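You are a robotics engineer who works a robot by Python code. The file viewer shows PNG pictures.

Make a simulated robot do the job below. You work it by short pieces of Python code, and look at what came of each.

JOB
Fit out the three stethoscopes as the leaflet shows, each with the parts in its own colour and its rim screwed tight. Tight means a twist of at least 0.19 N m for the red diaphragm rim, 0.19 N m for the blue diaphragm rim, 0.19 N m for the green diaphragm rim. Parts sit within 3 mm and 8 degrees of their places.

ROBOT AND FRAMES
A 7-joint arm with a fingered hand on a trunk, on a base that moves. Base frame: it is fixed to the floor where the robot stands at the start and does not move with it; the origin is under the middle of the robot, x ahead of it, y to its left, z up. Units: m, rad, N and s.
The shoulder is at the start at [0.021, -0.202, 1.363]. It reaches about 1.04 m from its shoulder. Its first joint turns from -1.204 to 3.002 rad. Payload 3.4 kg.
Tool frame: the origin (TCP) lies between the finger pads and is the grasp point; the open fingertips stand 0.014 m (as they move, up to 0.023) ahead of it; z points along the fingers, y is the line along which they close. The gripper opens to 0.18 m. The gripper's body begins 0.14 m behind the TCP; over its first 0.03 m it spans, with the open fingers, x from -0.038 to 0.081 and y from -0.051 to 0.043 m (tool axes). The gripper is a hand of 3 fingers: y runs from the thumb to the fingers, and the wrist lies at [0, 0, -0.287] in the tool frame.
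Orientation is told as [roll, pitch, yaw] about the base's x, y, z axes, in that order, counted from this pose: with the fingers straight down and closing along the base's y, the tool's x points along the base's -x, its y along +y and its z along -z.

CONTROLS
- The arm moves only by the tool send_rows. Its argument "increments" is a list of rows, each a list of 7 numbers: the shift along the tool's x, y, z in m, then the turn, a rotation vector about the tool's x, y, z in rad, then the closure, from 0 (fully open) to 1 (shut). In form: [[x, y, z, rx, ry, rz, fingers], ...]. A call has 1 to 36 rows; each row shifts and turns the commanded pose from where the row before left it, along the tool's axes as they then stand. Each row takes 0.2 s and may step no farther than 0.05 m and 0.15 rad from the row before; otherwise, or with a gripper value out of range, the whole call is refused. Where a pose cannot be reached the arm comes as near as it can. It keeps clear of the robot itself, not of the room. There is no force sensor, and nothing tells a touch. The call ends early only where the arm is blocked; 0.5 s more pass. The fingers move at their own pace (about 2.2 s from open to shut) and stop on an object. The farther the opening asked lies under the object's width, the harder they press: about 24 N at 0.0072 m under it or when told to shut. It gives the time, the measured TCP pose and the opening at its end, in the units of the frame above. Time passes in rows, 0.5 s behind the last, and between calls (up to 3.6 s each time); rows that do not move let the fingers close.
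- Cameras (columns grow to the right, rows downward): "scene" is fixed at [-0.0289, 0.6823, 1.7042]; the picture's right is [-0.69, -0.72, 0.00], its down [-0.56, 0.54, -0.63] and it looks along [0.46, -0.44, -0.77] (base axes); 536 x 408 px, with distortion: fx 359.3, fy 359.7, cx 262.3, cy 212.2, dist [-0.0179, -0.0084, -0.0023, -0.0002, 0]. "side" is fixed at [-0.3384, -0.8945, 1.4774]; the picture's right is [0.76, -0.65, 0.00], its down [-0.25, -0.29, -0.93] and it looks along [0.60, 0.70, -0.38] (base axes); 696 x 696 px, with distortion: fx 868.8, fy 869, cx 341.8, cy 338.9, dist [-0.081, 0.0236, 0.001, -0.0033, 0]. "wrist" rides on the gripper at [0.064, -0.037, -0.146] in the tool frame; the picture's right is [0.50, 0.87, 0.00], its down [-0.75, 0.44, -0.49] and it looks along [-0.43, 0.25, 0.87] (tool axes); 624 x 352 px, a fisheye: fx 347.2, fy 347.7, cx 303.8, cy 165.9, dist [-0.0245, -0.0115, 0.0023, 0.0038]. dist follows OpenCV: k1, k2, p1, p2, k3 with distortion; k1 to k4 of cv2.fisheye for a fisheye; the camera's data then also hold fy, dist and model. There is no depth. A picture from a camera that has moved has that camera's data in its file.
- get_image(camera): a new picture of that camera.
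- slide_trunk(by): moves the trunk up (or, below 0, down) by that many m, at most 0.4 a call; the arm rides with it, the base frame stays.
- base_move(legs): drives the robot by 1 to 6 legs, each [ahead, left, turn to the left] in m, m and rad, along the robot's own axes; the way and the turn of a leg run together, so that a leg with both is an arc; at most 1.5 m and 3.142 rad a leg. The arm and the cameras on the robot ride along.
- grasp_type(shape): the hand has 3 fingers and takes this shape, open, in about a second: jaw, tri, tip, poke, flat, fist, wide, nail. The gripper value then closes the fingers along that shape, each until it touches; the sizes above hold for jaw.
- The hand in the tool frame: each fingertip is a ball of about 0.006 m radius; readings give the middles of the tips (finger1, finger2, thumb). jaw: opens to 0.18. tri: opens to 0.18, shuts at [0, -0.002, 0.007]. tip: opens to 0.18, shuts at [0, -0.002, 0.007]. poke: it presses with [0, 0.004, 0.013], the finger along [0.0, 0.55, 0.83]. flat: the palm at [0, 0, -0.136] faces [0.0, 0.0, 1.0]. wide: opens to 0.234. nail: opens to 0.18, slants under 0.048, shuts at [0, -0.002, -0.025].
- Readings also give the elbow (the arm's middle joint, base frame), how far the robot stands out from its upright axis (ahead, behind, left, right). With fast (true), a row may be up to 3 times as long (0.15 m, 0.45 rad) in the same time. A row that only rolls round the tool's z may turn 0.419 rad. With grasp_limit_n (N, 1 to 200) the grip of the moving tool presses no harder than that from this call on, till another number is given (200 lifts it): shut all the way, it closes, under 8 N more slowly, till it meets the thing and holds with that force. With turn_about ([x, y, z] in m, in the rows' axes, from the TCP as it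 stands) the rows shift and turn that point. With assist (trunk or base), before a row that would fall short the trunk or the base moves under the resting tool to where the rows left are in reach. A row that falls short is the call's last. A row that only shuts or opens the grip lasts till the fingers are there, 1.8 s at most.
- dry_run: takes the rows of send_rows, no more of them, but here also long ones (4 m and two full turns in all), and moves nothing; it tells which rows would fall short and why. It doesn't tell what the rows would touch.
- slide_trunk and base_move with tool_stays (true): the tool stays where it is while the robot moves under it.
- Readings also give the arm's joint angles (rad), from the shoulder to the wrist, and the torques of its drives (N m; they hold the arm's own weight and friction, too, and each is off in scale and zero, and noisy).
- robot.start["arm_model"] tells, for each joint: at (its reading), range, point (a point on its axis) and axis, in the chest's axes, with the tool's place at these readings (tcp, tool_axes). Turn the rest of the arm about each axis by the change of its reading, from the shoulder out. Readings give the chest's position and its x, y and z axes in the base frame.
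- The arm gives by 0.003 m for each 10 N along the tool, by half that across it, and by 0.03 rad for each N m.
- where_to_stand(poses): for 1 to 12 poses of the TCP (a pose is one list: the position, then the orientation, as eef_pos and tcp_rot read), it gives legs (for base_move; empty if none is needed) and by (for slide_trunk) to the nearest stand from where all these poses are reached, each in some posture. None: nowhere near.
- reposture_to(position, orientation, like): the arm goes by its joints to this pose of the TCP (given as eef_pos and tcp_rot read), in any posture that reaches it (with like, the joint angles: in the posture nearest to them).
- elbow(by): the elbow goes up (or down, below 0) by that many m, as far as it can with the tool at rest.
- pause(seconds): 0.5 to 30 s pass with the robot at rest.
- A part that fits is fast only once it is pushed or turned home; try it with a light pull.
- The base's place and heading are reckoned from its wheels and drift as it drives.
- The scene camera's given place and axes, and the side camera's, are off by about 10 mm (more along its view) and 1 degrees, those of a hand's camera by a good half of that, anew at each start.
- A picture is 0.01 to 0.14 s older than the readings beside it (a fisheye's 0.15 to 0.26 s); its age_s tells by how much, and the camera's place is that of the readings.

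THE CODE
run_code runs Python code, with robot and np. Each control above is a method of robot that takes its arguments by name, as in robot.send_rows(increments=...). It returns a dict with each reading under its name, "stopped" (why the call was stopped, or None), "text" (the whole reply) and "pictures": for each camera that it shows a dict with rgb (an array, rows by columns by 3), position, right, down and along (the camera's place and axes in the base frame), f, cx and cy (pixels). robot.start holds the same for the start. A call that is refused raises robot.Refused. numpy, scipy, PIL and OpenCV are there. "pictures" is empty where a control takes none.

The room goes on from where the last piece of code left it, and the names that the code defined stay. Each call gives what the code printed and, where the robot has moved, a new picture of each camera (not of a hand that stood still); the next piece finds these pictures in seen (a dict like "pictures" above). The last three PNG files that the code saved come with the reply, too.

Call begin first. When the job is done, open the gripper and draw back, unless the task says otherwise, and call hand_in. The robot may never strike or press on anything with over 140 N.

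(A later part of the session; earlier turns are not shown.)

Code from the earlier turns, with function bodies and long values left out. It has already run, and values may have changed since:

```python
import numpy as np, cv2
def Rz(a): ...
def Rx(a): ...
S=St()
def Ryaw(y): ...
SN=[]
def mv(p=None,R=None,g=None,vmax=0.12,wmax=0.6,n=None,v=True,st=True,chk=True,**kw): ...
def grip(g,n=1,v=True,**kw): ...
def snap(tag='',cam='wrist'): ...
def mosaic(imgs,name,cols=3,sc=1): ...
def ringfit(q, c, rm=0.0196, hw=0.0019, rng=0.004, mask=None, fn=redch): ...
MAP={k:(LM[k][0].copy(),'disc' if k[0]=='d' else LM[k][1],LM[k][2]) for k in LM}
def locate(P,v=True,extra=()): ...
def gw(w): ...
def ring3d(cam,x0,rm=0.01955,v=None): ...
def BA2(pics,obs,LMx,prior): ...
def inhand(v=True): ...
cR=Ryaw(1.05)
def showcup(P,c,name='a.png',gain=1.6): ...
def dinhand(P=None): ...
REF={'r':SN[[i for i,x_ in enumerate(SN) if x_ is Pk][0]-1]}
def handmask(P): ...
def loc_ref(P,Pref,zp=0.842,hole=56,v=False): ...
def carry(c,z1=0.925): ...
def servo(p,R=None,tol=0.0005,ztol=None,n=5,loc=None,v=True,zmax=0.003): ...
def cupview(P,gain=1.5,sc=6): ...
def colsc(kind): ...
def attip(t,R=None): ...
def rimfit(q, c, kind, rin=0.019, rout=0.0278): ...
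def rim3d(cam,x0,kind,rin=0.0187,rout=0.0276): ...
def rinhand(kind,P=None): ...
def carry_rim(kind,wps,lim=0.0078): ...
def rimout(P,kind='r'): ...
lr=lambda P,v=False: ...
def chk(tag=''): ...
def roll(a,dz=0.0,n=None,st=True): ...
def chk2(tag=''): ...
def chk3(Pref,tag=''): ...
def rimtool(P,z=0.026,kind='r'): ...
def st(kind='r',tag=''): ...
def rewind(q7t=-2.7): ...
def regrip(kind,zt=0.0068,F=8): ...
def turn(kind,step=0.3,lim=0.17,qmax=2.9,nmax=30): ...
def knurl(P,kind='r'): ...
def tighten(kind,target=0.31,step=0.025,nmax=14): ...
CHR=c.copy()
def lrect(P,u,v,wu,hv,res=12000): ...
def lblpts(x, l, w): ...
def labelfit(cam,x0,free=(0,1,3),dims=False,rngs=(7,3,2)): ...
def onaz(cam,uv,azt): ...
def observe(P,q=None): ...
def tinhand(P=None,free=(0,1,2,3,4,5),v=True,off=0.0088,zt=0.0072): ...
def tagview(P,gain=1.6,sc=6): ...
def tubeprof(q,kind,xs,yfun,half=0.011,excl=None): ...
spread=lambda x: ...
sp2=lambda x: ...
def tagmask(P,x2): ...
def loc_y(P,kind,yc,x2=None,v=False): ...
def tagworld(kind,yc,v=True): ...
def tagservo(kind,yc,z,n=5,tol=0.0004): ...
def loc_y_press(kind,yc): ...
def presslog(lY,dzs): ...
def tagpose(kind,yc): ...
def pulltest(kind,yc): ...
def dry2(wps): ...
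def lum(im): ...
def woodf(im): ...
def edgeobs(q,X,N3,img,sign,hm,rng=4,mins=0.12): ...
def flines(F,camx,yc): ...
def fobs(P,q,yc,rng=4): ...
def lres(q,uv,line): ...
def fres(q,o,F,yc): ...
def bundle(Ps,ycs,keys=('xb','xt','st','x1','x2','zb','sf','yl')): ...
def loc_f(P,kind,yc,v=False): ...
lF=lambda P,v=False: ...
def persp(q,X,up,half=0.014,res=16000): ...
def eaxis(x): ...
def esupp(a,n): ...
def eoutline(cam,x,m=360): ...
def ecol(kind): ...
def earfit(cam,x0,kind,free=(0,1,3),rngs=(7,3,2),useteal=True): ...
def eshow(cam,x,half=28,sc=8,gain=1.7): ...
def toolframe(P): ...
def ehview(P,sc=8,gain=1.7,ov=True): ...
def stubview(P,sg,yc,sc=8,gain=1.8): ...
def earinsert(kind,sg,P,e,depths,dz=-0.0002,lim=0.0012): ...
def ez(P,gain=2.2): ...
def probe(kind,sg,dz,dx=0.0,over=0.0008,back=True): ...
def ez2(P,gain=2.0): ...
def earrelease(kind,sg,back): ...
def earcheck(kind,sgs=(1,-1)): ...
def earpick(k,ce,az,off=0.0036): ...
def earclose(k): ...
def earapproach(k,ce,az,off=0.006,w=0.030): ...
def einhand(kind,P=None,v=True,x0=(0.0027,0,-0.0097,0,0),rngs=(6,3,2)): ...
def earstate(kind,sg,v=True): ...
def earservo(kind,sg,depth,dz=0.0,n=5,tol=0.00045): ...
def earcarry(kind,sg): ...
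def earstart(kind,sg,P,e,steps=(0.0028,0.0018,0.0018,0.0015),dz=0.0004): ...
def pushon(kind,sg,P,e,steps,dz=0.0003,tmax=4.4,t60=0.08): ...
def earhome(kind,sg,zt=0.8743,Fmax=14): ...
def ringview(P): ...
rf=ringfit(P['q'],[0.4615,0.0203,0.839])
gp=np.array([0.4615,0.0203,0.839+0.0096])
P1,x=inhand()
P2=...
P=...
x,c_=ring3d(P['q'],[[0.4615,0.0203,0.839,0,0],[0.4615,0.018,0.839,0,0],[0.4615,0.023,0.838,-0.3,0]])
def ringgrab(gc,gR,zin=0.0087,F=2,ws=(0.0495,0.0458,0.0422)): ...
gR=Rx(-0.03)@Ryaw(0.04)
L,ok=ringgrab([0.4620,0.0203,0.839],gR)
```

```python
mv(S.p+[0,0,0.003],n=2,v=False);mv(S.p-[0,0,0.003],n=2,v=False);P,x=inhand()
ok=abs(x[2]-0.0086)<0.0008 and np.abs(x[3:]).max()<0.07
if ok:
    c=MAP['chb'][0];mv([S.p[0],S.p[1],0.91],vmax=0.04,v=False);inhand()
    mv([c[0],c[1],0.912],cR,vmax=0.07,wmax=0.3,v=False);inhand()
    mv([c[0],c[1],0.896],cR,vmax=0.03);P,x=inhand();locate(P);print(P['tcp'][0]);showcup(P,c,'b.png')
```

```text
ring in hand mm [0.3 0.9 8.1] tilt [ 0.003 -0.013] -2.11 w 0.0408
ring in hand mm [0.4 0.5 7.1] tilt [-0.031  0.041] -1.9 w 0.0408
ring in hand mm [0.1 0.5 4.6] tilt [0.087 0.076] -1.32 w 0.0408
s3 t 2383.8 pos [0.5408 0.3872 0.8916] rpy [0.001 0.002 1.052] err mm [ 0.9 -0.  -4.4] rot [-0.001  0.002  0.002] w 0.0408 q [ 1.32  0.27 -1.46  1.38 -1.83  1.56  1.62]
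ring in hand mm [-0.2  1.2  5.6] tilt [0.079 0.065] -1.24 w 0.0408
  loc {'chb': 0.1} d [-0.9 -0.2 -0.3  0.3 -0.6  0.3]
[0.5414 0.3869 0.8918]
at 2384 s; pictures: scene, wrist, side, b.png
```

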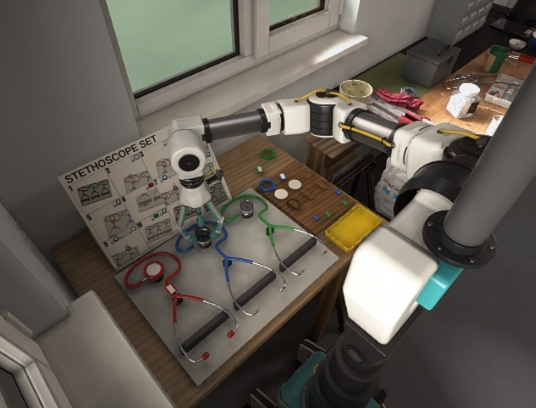

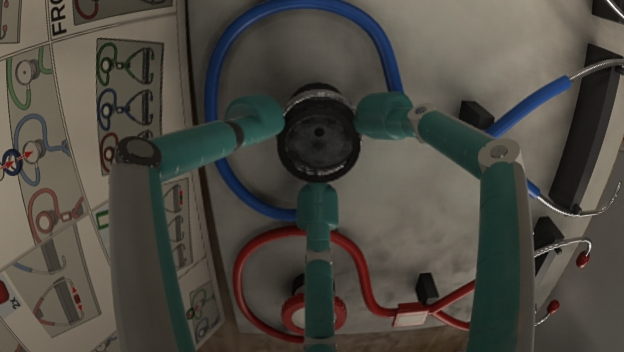

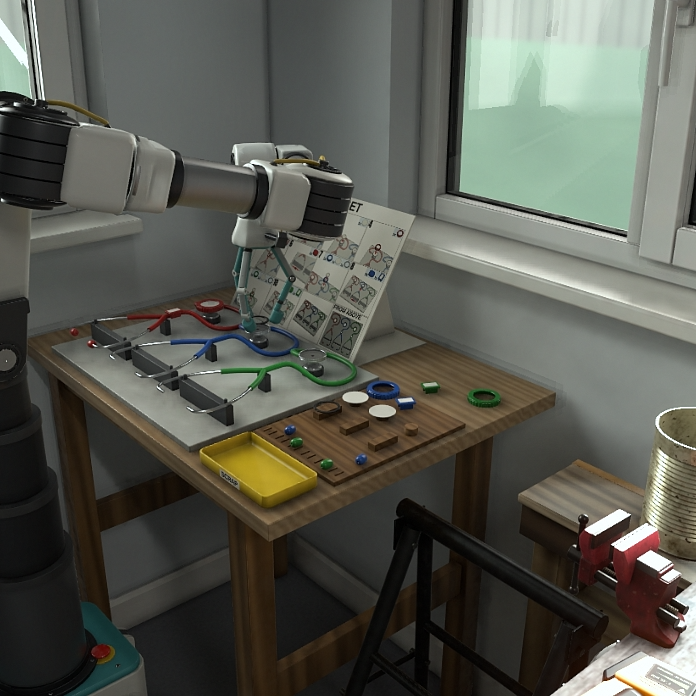

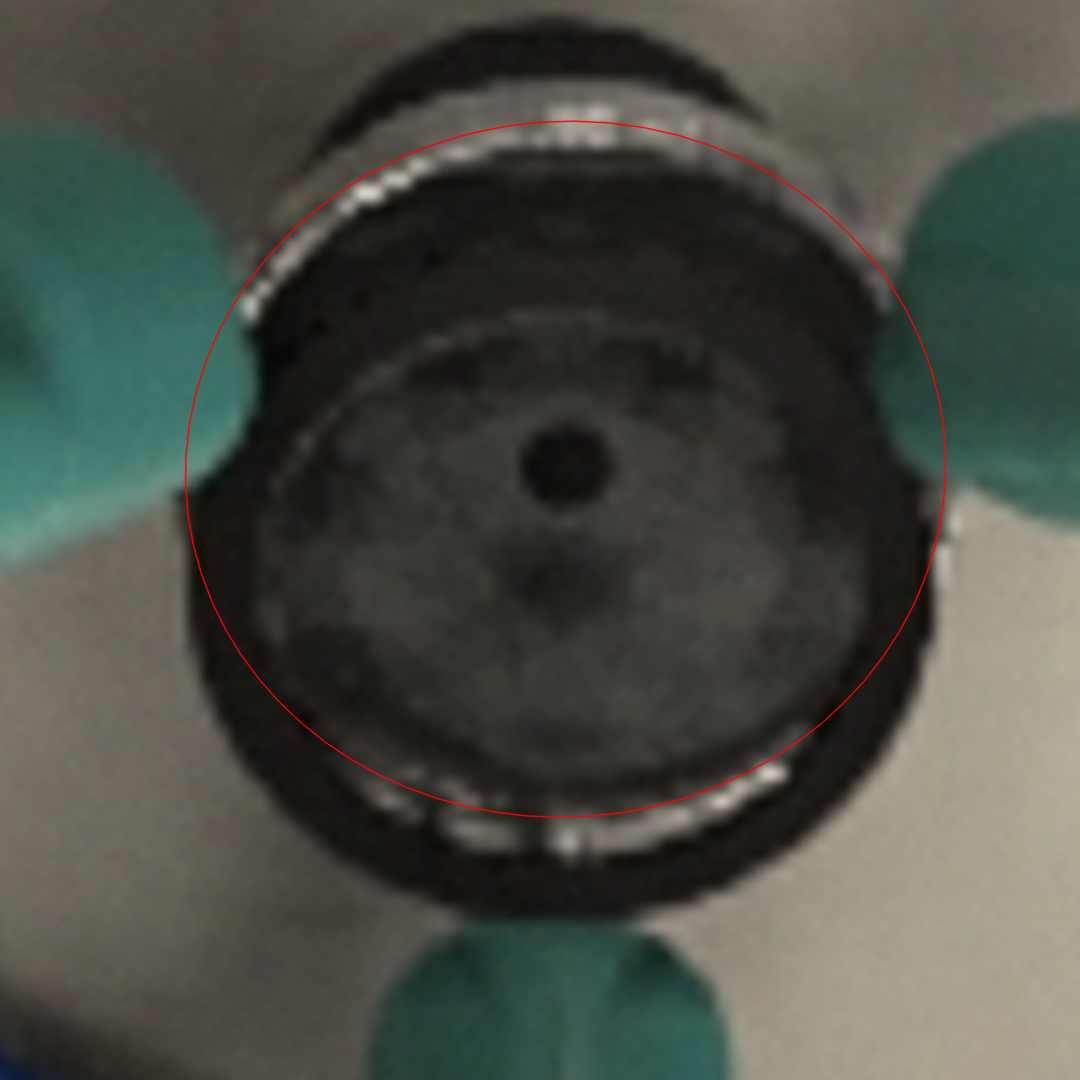

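```python
def dropin(c,held,z=0.8832,loc=None,tol=0.0004):
    tp=c-cR@np.array(held)*[1,1,0];tp[2]=z+0.003
    mv(S.p+(tp-SN[-1]['tcp'][0]),vmax=0.02,v=False);servo(tp,cR,tol=0.0007,ztol=0.001,n=3,loc=loc,zmax=0.002)
    tp[2]=z;mv(S.p-[0,0,0.0028],n=4,v=False);P=servo(tp,cR,tol=tol,ztol=0.0007,n=9,loc=loc,zmax=0.001);e=tp-P['tcp'][0];print(e*1000,S.r['joint torques'],S.r['gripper_width']);return P,e
P,e=dropin(c,[0.0002,0.0006,0]);locate(P);Pa=P
if np.linalg.norm(e[:2])<0.0006:
    grip(gw(0.056),2);P=snap();locate(P);REF['b']=P
mosaic([cupview(p,2.2,5) for p in [Pa,P]],'a.png',cols=2)
```

```text
servo err mm [-0.27  1.23  0.31] mrad [ 1.4 -2.  -2.3]
  servo err mm [ 0.84 -0.58 -0.26] mrad [ 0.2 -3.5 -1.6]
  servo err mm [-0.4  -0.01 -0.71] mrad [ 1.9 -2.  -1.9]
  servo err mm [-0.37 -0.41 -0.47] mrad [ 0.7 -2.9 -1.8]
  servo err mm [0.09 0.14 1.38] mrad [ 0.7 -4.6 -0.9]
  servo err mm [-0.14 -0.37 -0.25] mrad [ 1.7 -3.6 -2.2]
[-0.1388 -0.3683 -0.2474] [23.83, -1.28, 9.7, 1.94, 0.72, 0.11, 0.03] 0.0408
  loc {'chb': 0.1} d [-0.6 -0.8  0.1  0.2 -0.7 -0.1]
g 0.6888888888888889 w 0.0549 [[0.0297, 0.0169, 0.0067], [-0.0297, 0.0168, 0.0082], [0.0006, -0.0333, 0.0084]]
  loc {'chb': 0.1} d [-0.6 -0.7  0.1  0.2 -0.7 -0.1]
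at 2404 s; pictures: scene, wrist, side, a.png
```

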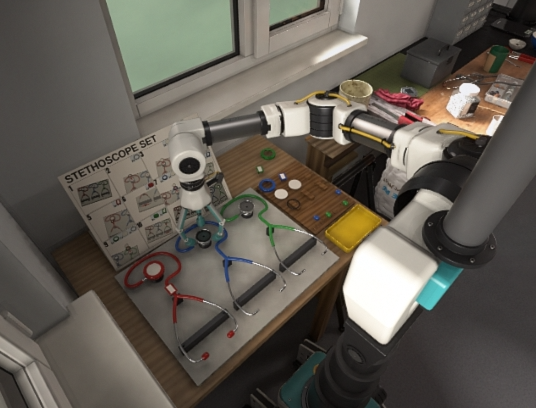

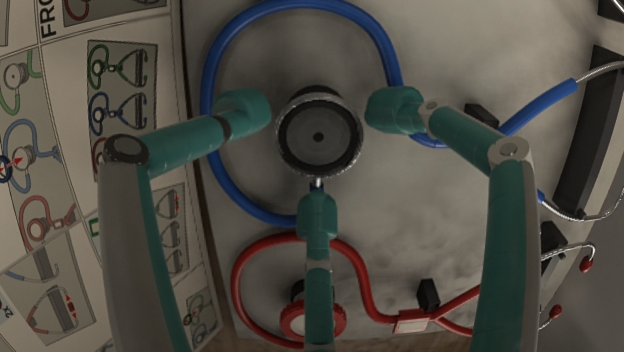

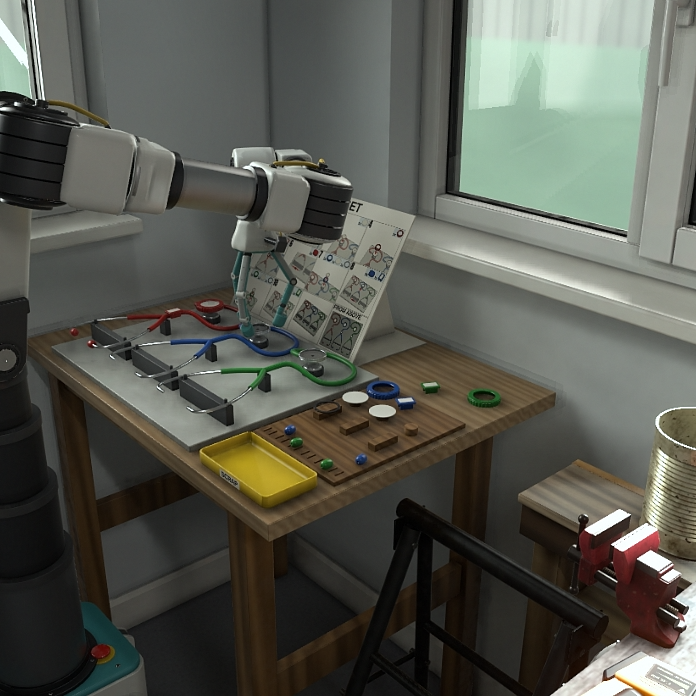

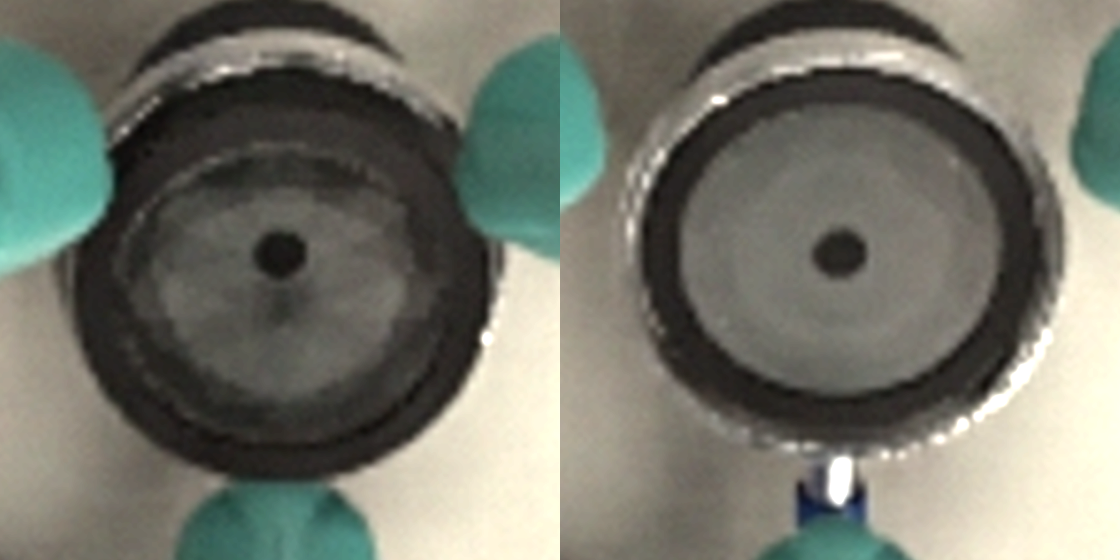

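```python
x,c_=ring3d(P['q'],[np.r_[c+[0,0,0.001],0,0]]);print('gasket vs hole mm',np.round((x[:3]-c)*1000,1),np.round(x[3:],3))
x,c_=ring3d(REF['r']['q'],[np.r_[CHR+[0,0,0.001],0,0]]);print('red was',np.round((x[:3]-CHR)*1000,1),np.round(x[3:],3))
mv(S.p+[0,0,0.035],vmax=0.05,v=False);mv([0.52,0.15,0.925],Ryaw(0.3),v=False)
def discgrab(k,tilt=0.015,zin=0.0102,F=2,ws=(0.0505,0.0469,0.0432),yaw=-0.15):
    dc=MAP[k][0].copy();gp=dc+[0,0,zin];gR=Rz(yaw)@Rx(-tilt)@Ryaw(0)
    if np.linalg.norm(S.p-gp)>0.02:
        mv(gp+[0,0,0.06],gR,v=False);grip(gw(0.055),2,v=False);mv(gp+[0,0,0.021],vmax=0.05,v=False)
        servo(gp+[0,0,0.016],gR,tol=0.0008,ztol=0.001,n=3);mv(S.p-[0,0,0.016],vmax=0.015,v=False)
    P=servo(gp,gR,tol=0.0006,ztol=0.00035,n=8,zmax=0.002);locate(P);LL=[dinhand(P)[0]];keep=MAP.pop(k)
    for w in ws:
        grip(gw(w),2,v=False,grasp_limit_n=F);P,x=dinhand();LL.append(P)
        if np.abs(x[3:]).max()>0.08 or abs(x[2]-zin)>0.002: print('tilted');return LL,False
    mv(S.p+[0,0,0.003],n=6,v=False);P,x=dinhand();LL.append(P)
    S.r=robot.pause(seconds=12);P,x=dinhand();LL.append(P);print(np.round(np.hypot(*np.array(S.r['fingertips'])[:,:2].T)*1000,1))
    return LL,True
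L,ok=discgrab('d2')
mosaic([ringview(p) for p in L],'a.png',cols=3)
```

```text
gasket vs hole mm [ 1.8 -2.6  5.5] [-0.08  -0.291]
red was [ 4.8  5.2 -5.4] [0.255 0.112]
  servo err mm [-3.91 -0.53 -0.17] mrad [-5.1 -1.7 -5.8]
  servo err mm [-0.48 -0.02 -0.73] mrad [-4.8 -1.4 -6.1]
  servo err mm [0.54 0.66 0.61] mrad [-5.1 -1.9 -6.3]
  servo err mm [-0.4   0.27 -0.08] mrad [-4.5 -2.2 -6.4]
  loc {'d1': 0.1, 'd2': 0.1, 'chg': 0.4, 'tg': 0.2} d [ 0.2  0.7 -0.2  1.2 -0.1  0.2]
disc in hand mm [ 0.   0.6 11.2] tilt [-0.011 -0.006] 120 w 0.0549
disc in hand mm [ 0.   0.6 11.2] tilt [-0.01  -0.006] 120 w 0.0504
disc in hand mm [-0.4  0.4 11.3] tilt [-0.012 -0.011] 120 w 0.0464
disc in hand mm [-0.3 -0.9 11.7] tilt [-0.017 -0.008] 111 w 0.0408
disc in hand mm [-0.3 -1.9 14.7] tilt [-0.014 -0.012] 107 w 0.0448
disc in hand mm [-0.3 -1.8 14.7] tilt [-0.014 -0.013] 107 w 0.0448
[27.4 28.2 27.4]
at 2460 s; pictures: scene, wrist, side, a.png
```

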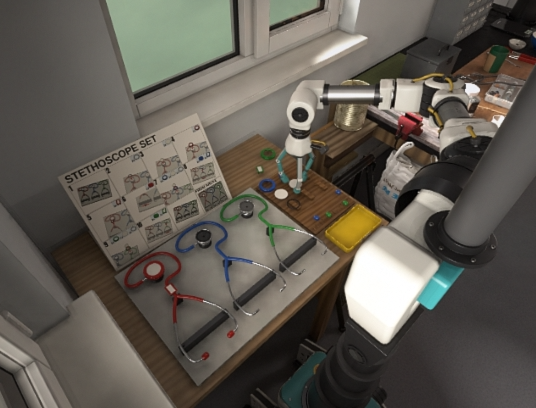

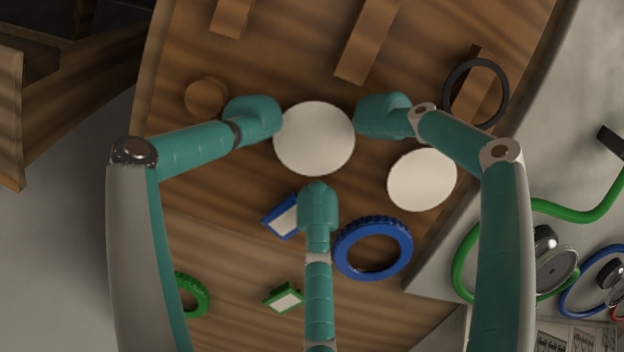

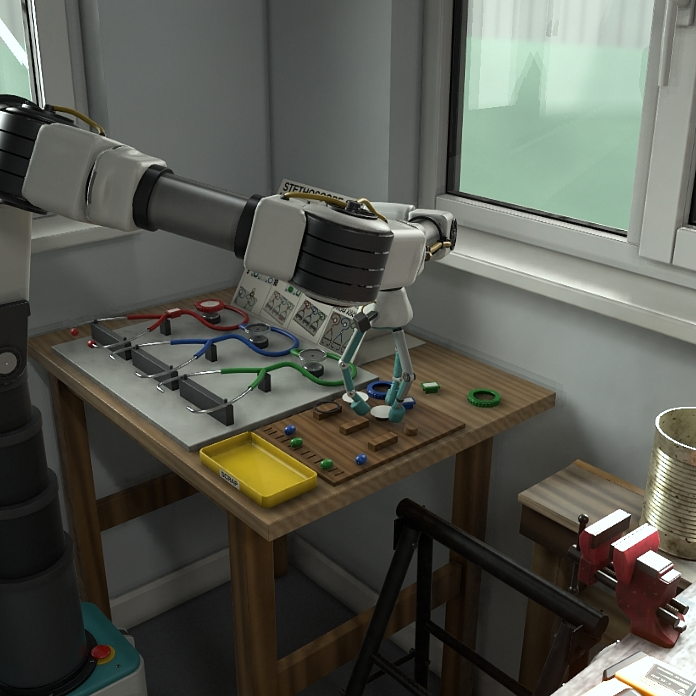

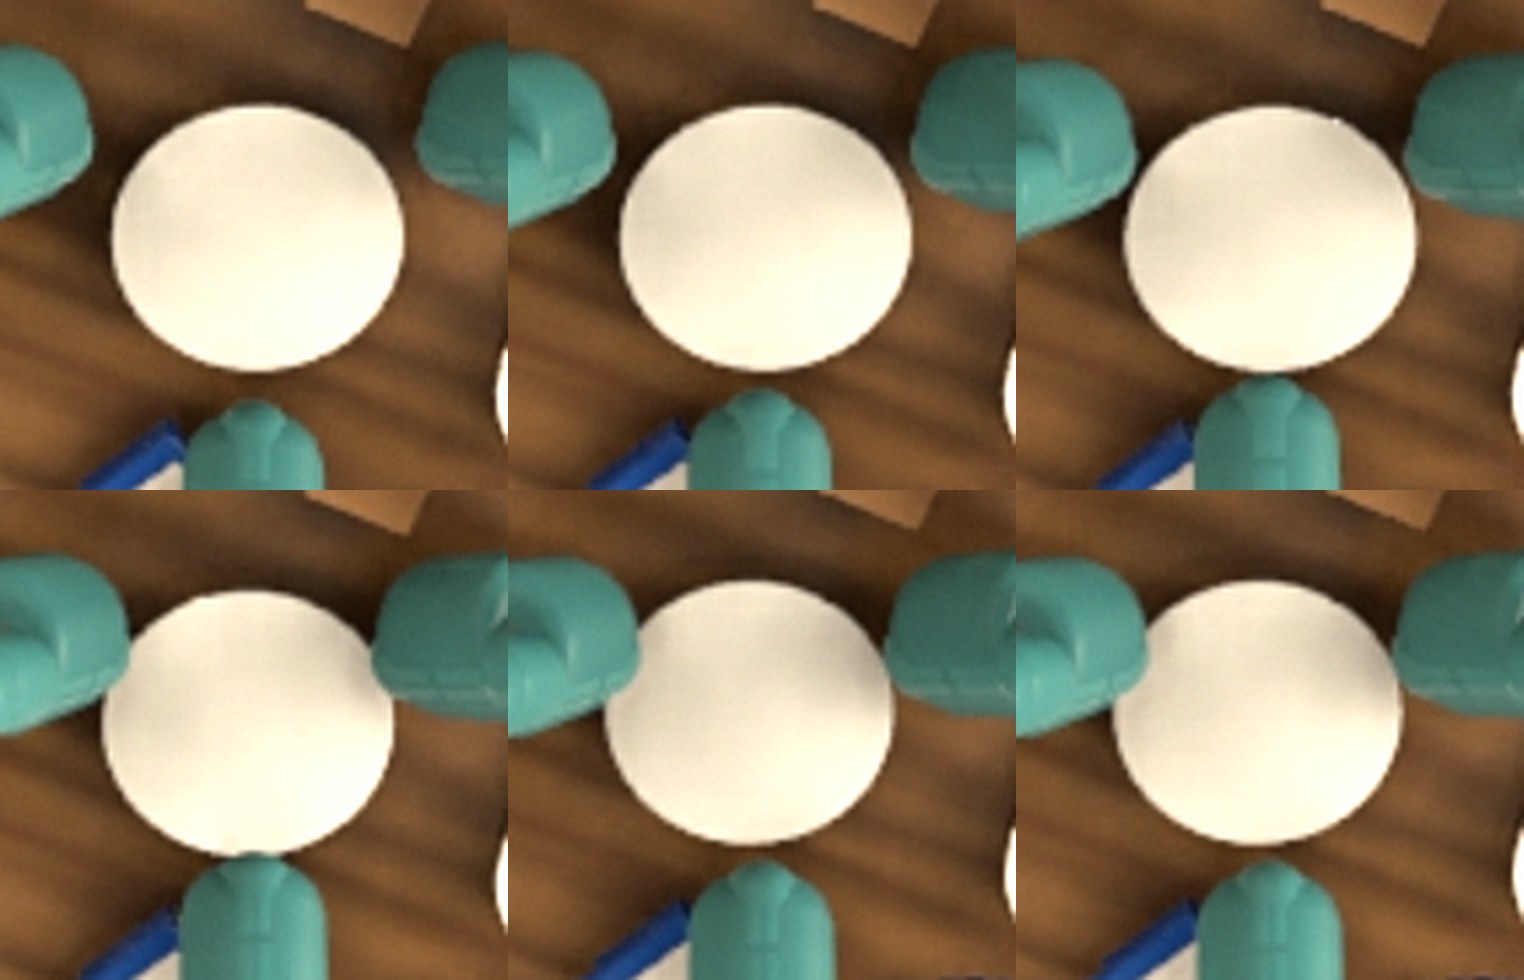

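```python
grip(gw(0.053),2,v=False)
def discservo(zin=0.0103,n=8):
    for i in range(n):
        P,x=dinhand();e=S.R@(x[:3]-[0,0,zin])
        if np.linalg.norm(e[:2])<0.0007 and abs(e[2])<0.0003: break
        mv(S.p+np.clip(e,-0.005,0.005)*(0.9 if i==0 else 0.7),n=4,v=False)
    return P,x
def discclose(F=2.5,ws=(0.0488,0.0453,0.0419),zin=0.0103):
    LL=[]
    for w in ws:
        grip(gw(w),2,v=False,grasp_limit_n=F);P,x=dinhand();LL.append(P)
        if np.abs(x[3:]).max()>0.08 or abs(x[2]-zin)>0.002: print('tilted');return LL,False
    mv(S.p+[0,0,0.003],n=12,v=False);P,x=dinhand();LL.append(P)
    S.r=robot.pause(seconds=12);P,x=dinhand();LL.append(P);print(np.round(np.hypot(*np.array(S.r['fingertips'])[:,:2].T)*1000,1))
    return LL,abs(x[2]-zin)<0.0012 and np.abs(x[3:]).max()<0.06
P,x=discservo();L,ok=discclose();print(ok)
mosaic([ringview(p) for p in [P]+L],'a.png',cols=3)
```

```text
disc in hand mm [-0.3 -1.9 14.6] tilt [-0.015 -0.009] 120 w 0.0539
disc in hand mm [-0.3  0.3 10.6] tilt [-0.012 -0.011] 120 w 0.0539
disc in hand mm [ 0.5 -0.6 10.6] tilt [-0.013 -0.005] 120 w 0.0477
disc in hand mm [-0.6  0.5 10.8] tilt [-0.017 -0.008] 118 w 0.0446
disc in hand mm [-0.8  0.6 10.9] tilt [-0.019  0.003] 110 w 0.0414
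disc in hand mm [-0.7  1.  11.7] tilt [-0.013 -0.006] 109 w 0.0406
disc in hand mm [-0.7  1.  11.7] tilt [-0.013 -0.006] 110 w 0.0406
[26.3 28.1 26. ]
False
at 2486 s; pictures: scene, wrist, side, a.png
```

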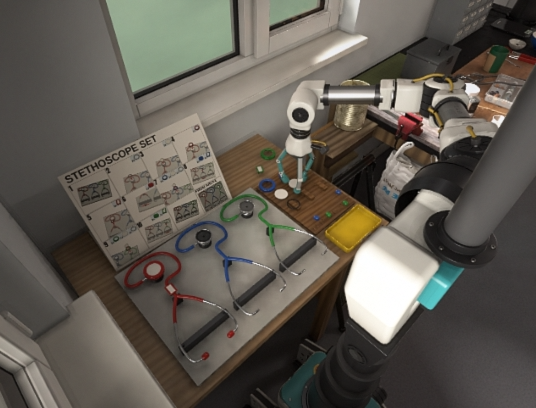

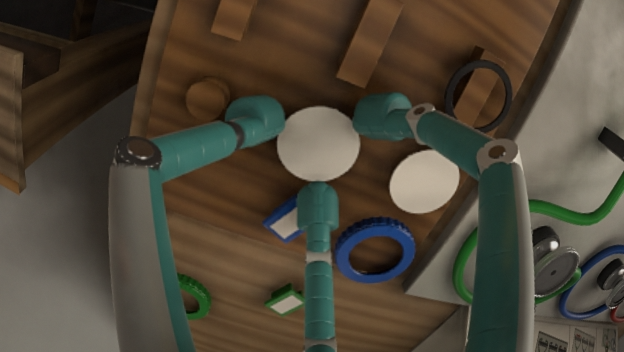

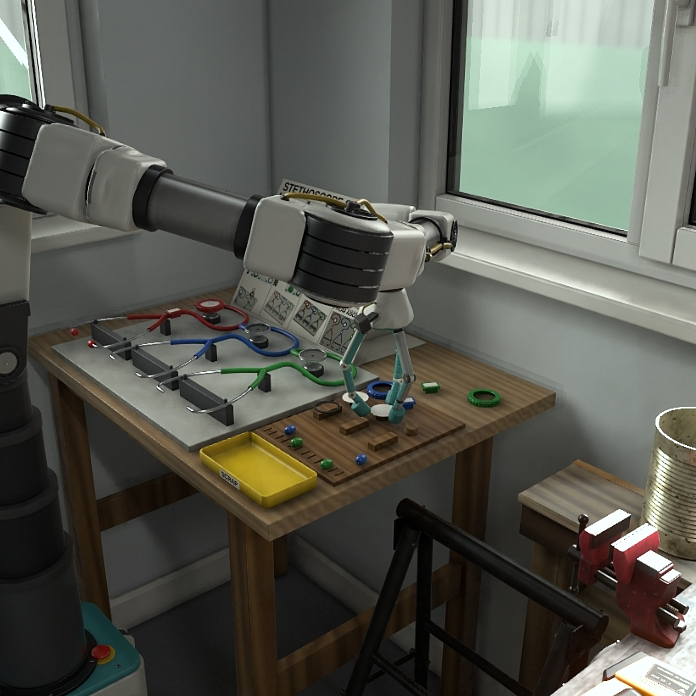

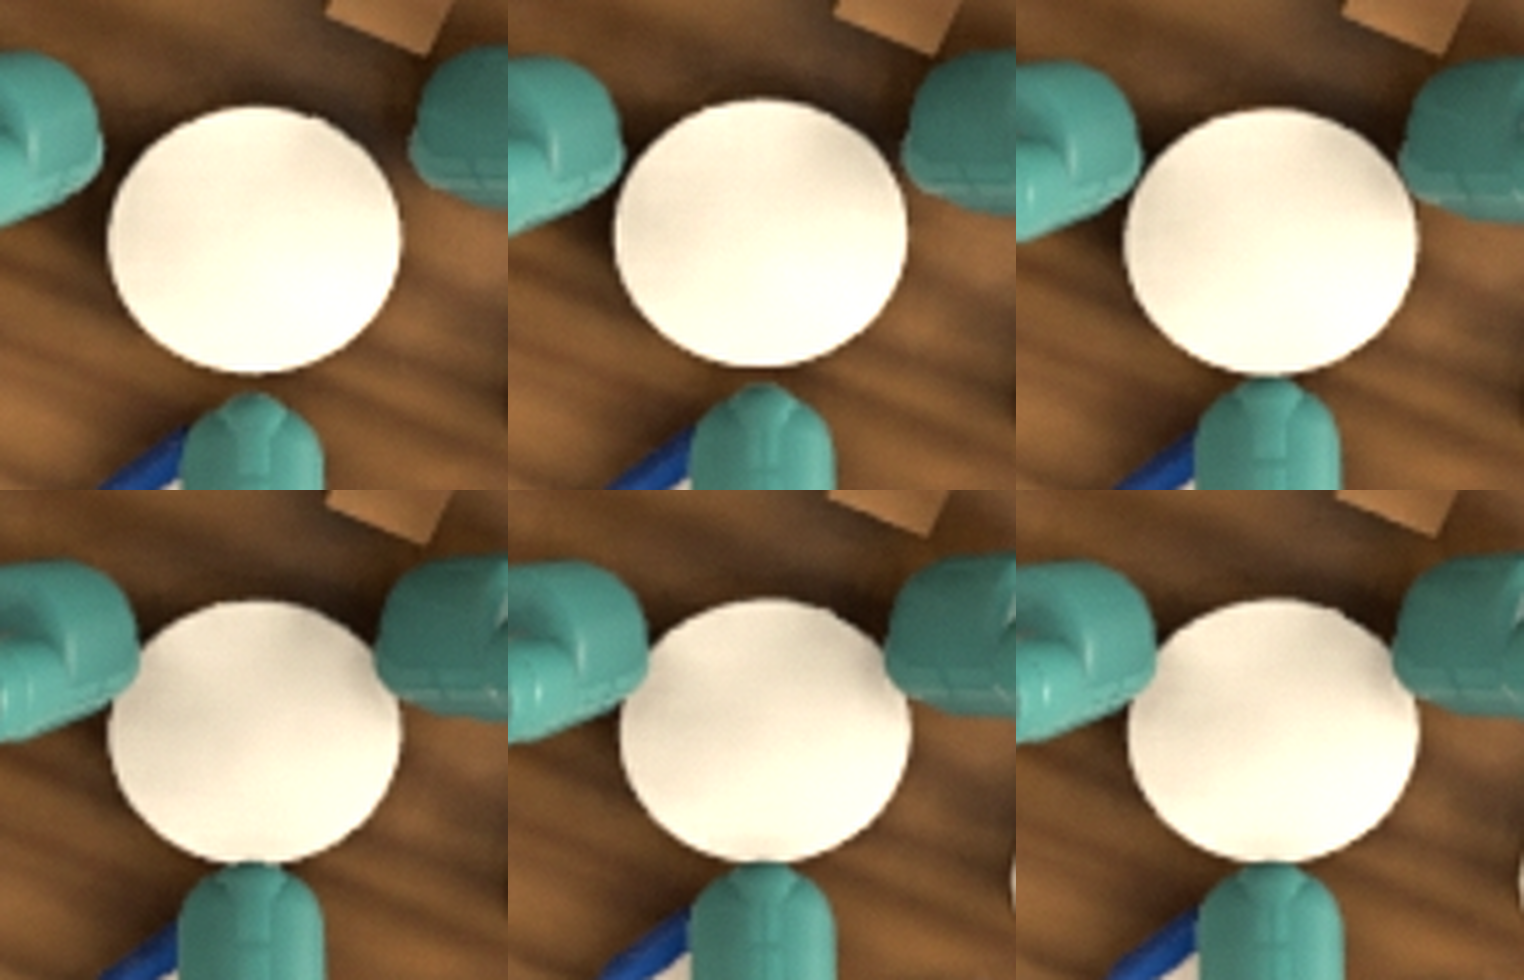

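```python
for p in [P,L[2],L[3]]: print(locate(p,False)[0],p['last']['eef_pos'])
mv(S.p+[0,0,0.003],n=8,v=False);P1,x=dinhand();print(locate(P1,False)[0])
S.r=robot.pause(seconds=15);P2,x=dinhand()
old=[p for p in SN if p.get('model')=='fisheye' and 640<p['last']['t']<760 and 0.040<p['last']['gripper_width']<0.046]
for p in old[:14]:
    try: print(p['last']['t'],np.round(p['last']['eef_pos'],3),end=' ');dinhand(p)
    except Exception as e: print('x')
mosaic([ringview(p) for p in [P1,P2]],'a.png',cols=3)
```

```text
[0.5222 0.0142 0.8485] [0.5213, 0.0145, 0.8493]
[0.5222 0.0142 0.8487] [0.5213, 0.0145, 0.8495]
[0.5224 0.0149 0.8512] [0.5211, 0.0138, 0.8511]
disc in hand mm [-0.8  1.  11.7] tilt [-0.015 -0.004] 110 w 0.0406
[0.5224 0.0151 0.8536]
disc in hand mm [-0.7  1.  11.7] tilt [-0.014 -0.004] 109 w 0.0406
652.1 [0.539 0.556 0.881] disc in hand mm [-0.1 -0.2 10.7] tilt [-0.034 -0.032] 104 w 0.0423
659.5 [0.54  0.556 0.881] disc in hand mm [ 1.3  0.8 10.1] tilt [-0.072  0.053] 95 w 0.0413
663.0 [0.539 0.555 0.88 ] disc in hand mm [ 0.7  0.9 11.1] tilt [-0.082  0.049] 90 w 0.0409
666.0 [0.538 0.555 0.88 ] disc in hand mm [ 0.3  0.7 11.8] tilt [-0.089  0.032] 89 w 0.0409
668.0 [0.538 0.555 0.88 ] disc in hand mm [ 0.2  0.7 12.1] tilt [-0.09   0.026] 90 w 0.0409
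670.1 [0.538 0.555 0.88 ] disc in hand mm [ 0.3  0.8 11.8] tilt [-0.086  0.031] 89 w 0.0409
672.2 [0.538 0.555 0.88 ] disc in hand mm [-0.2  1.  12.3] tilt [-0.098  0.018] 89 w 0.0407
674.3 [0.538 0.555 0.88 ] disc in hand mm [-0.5  1.1 12.9] tilt [-0.106  0.006] 94 w 0.0407
676.4 [0.538 0.555 0.88 ] disc in hand mm [-0.1  1.  12.2] tilt [-0.096  0.02 ] 89 w 0.0407
680.2 [0.539 0.555 0.88 ] disc in hand mm [ 0.5  1.  11.5] tilt [-0.085  0.029] 90 w 0.0416
683.3 [0.538 0.555 0.88 ] disc in hand mm [ 0.3  0.7 11.6] tilt [-0.094  0.022] 89 w 0.0415
700.9 [0.539 0.557 0.882] disc in hand mm [ 3.4 -1.7  6.6] tilt [0.139 0.023] 100 w 0.0412
at 2504 s; pictures: scene, wrist, side, a.png
```

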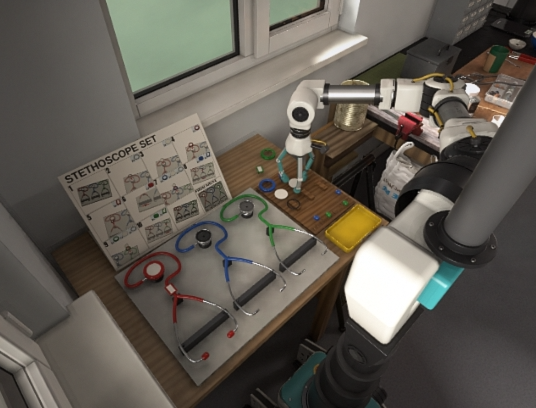

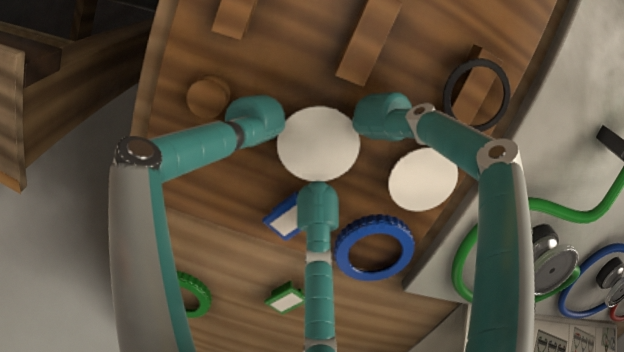

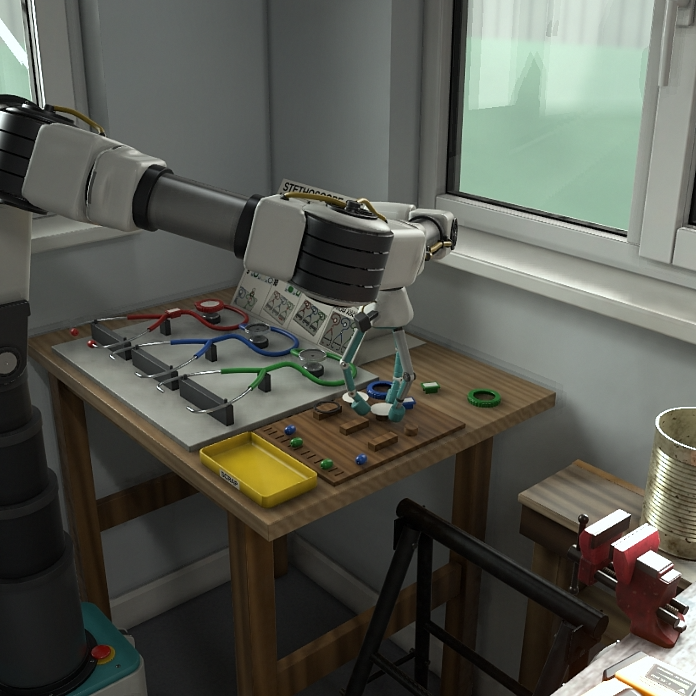

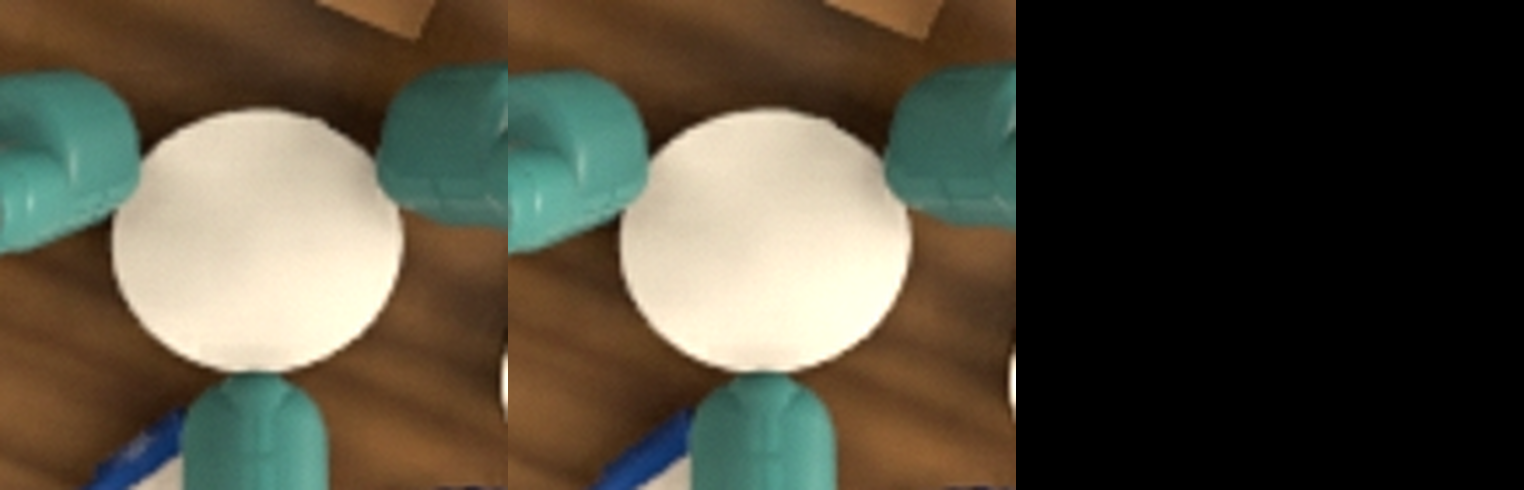

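```python
mv(S.p+[-0.0008,0.001,-0.0052],n=8,v=False);P,x=dinhand();print(locate(P,False)[0])
for w in [0.0453,0.0488,0.053]: grip(gw(w),2,v=False)
P,x=discservo(0.0098);print(locate(P,False)[0]);L,ok=discclose(F=2.5,zin=0.0101);print(ok)
mosaic([ringview(p) for p in [P]+L],'a.png',cols=3)
```

```text
disc in hand mm [-0.7  1.  11. ] tilt [-0.016  0.002] 110 w 0.0406
[0.5218 0.0158 0.8493]
disc in hand mm [-1.2  0.5 10.6] tilt [-0.015 -0.008] 120 w 0.0511
disc in hand mm [-0.4 -0.1 10.3] tilt [-0.014 -0.008] 120 w 0.0511
disc in hand mm [0.1 0.1 9.7] tilt [-0.012 -0.008] 120 w 0.0511
[0.5228 0.0163 0.8478]
disc in hand mm [-0.3 -0.4  9.6] tilt [-0.013 -0.006] 120 w 0.0481
disc in hand mm [0.  0.4 9.7] tilt [-0.008 -0.012] 119 w 0.0451
disc in hand mm [-0.4 -0.1 10.1] tilt [-0.033 -0.009] 108 w 0.041
disc in hand mm [-0.2  0.2 10.1] tilt [-0.02  -0.012] 111 w 0.0406
disc in hand mm [-0.2  0.2 10. ] tilt [-0.019 -0.01 ] 111 w 0.0406
[26.4 26.4 26.7]
True
at 2541 s; pictures: scene, wrist, side, a.png
```

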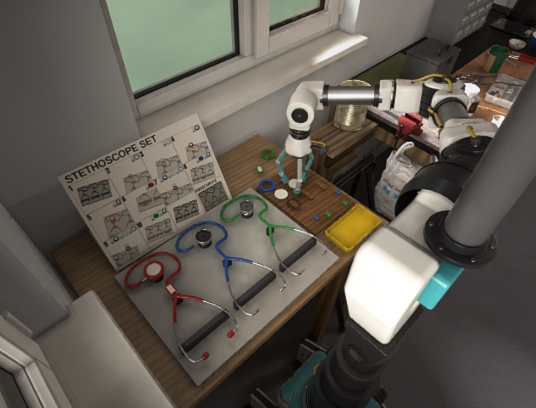

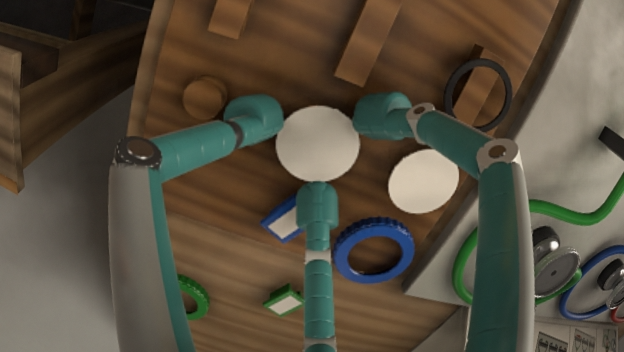

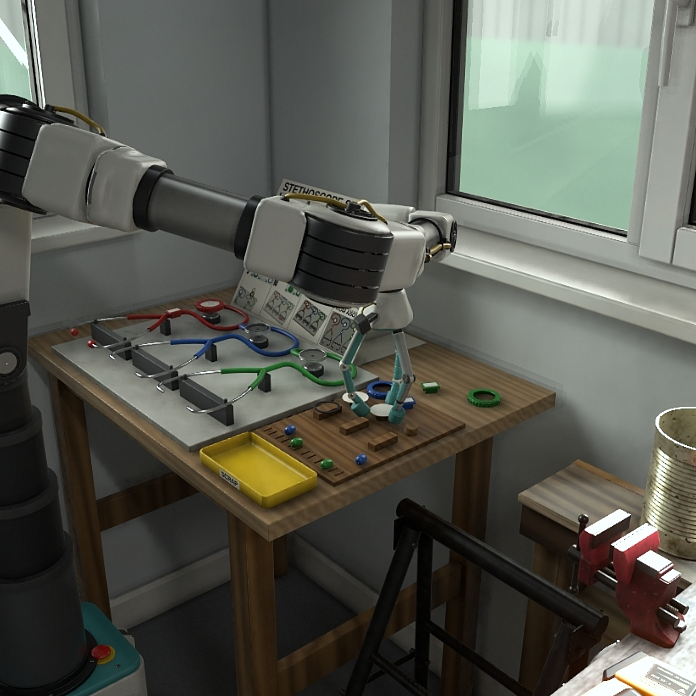

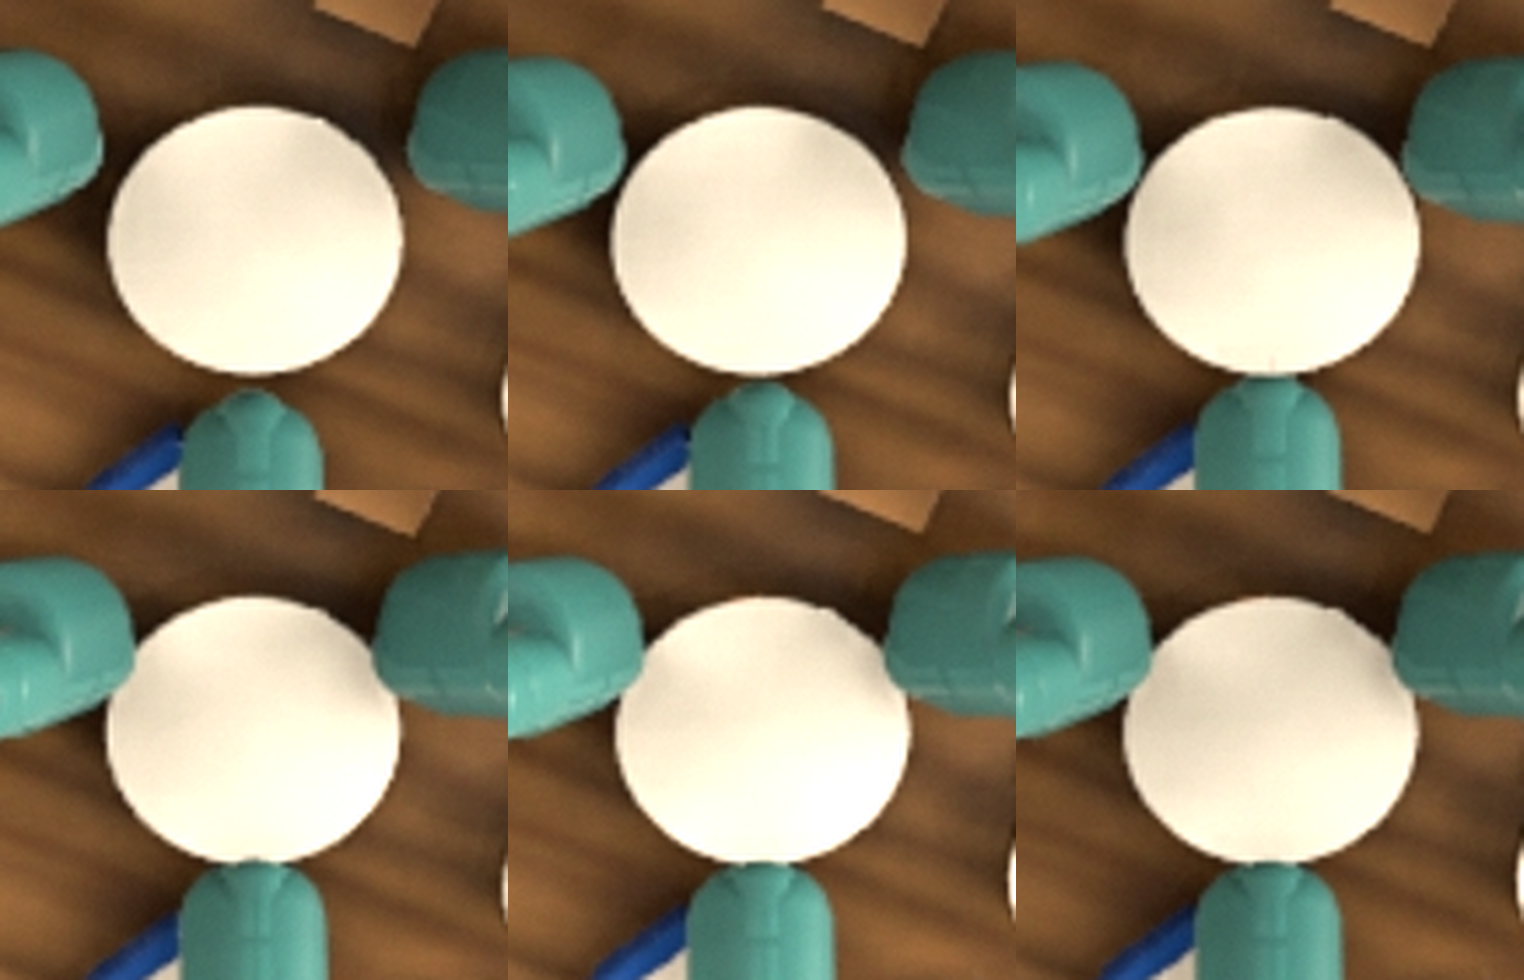

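```python
c=MAP['chb'][0];lb=lambda P,v=False:loc_ref(P,REF['b'],v=v)
mv([S.p[0],S.p[1],0.91],vmax=0.04,v=False);dinhand()
mv([c[0],c[1],0.912],cR,vmax=0.07,wmax=0.3,v=False);dinhand()
mv([c[0],c[1],0.896],cR,vmax=0.03,v=False);P,x=dinhand();print(lb(P,True)[0],REF['b']['tcp'][0])
P,e=dropin(c,[x[0],x[1],0],z=0.8833,loc=lb,tol=0.0003);Pa=P;_,x2=dinhand(P);showcup(P,c,'a.png',1.3)
```

```text
disc in hand mm [-0.3  0.3 10.3] tilt [-0.023 -0.013] 104 w 0.0402
disc in hand mm [-0.7  0.6 11.1] tilt [-0.02  -0.015] 104 w 0.0402
disc in hand mm [-0.7  0.6 11.5] tilt [-0.033 -0.037] 103 w 0.0402
  ref n 153 med 0.17 d [-1.   0.3  1.7 -0.4  2.2  0.6]
[0.5416 0.3871 0.8913] [0.5406 0.3877 0.8835]
  servo err mm [-0.03  0.13 -0.82] mrad [ 3.1 -4.8 -0.9]
  servo err mm [ 0.66 -0.72 -0.97] mrad [ 3.2 -4.2 -1. ]
  servo err mm [-0.74  0.33  0.43] mrad [ 2.9 -4.  -1.1]
  servo err mm [0.39 0.58 0.32] mrad [ 2.9 -4.  -1. ]
  servo err mm [-0.7   0.07  0.33] mrad [ 3.4 -3.8 -0.9]
  servo err mm [-0.25 -0.43  0.33] mrad [ 3.6 -4.1 -0.9]
  servo err mm [ 0.15  0.5  -0.63] mrad [ 3.2 -4.1 -1.3]
  servo err mm [ 0.38  0.01 -0.58] mrad [ 3.2 -4.1 -1. ]
  servo err mm [-0.09  0.3   0.17] mrad [ 3.5 -4.  -1. ]
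  servo err mm [-0.11  0.31  0.19] mrad [ 3.4 -3.9 -1. ]
  servo err mm [ 0.34 -0.17  0.22] mrad [ 3.4 -4.  -1. ]
[ 0.3443 -0.1733  0.2225] [24.0, -1.22, 9.59, 1.96, 0.69, 0.07, 0.01] 0.0402
disc in hand mm [-0.6  0.4 10.9] tilt [-0.031 -0.018] 107 w 0.0402
at 2599 s; pictures: scene, wrist, side, a.png
```

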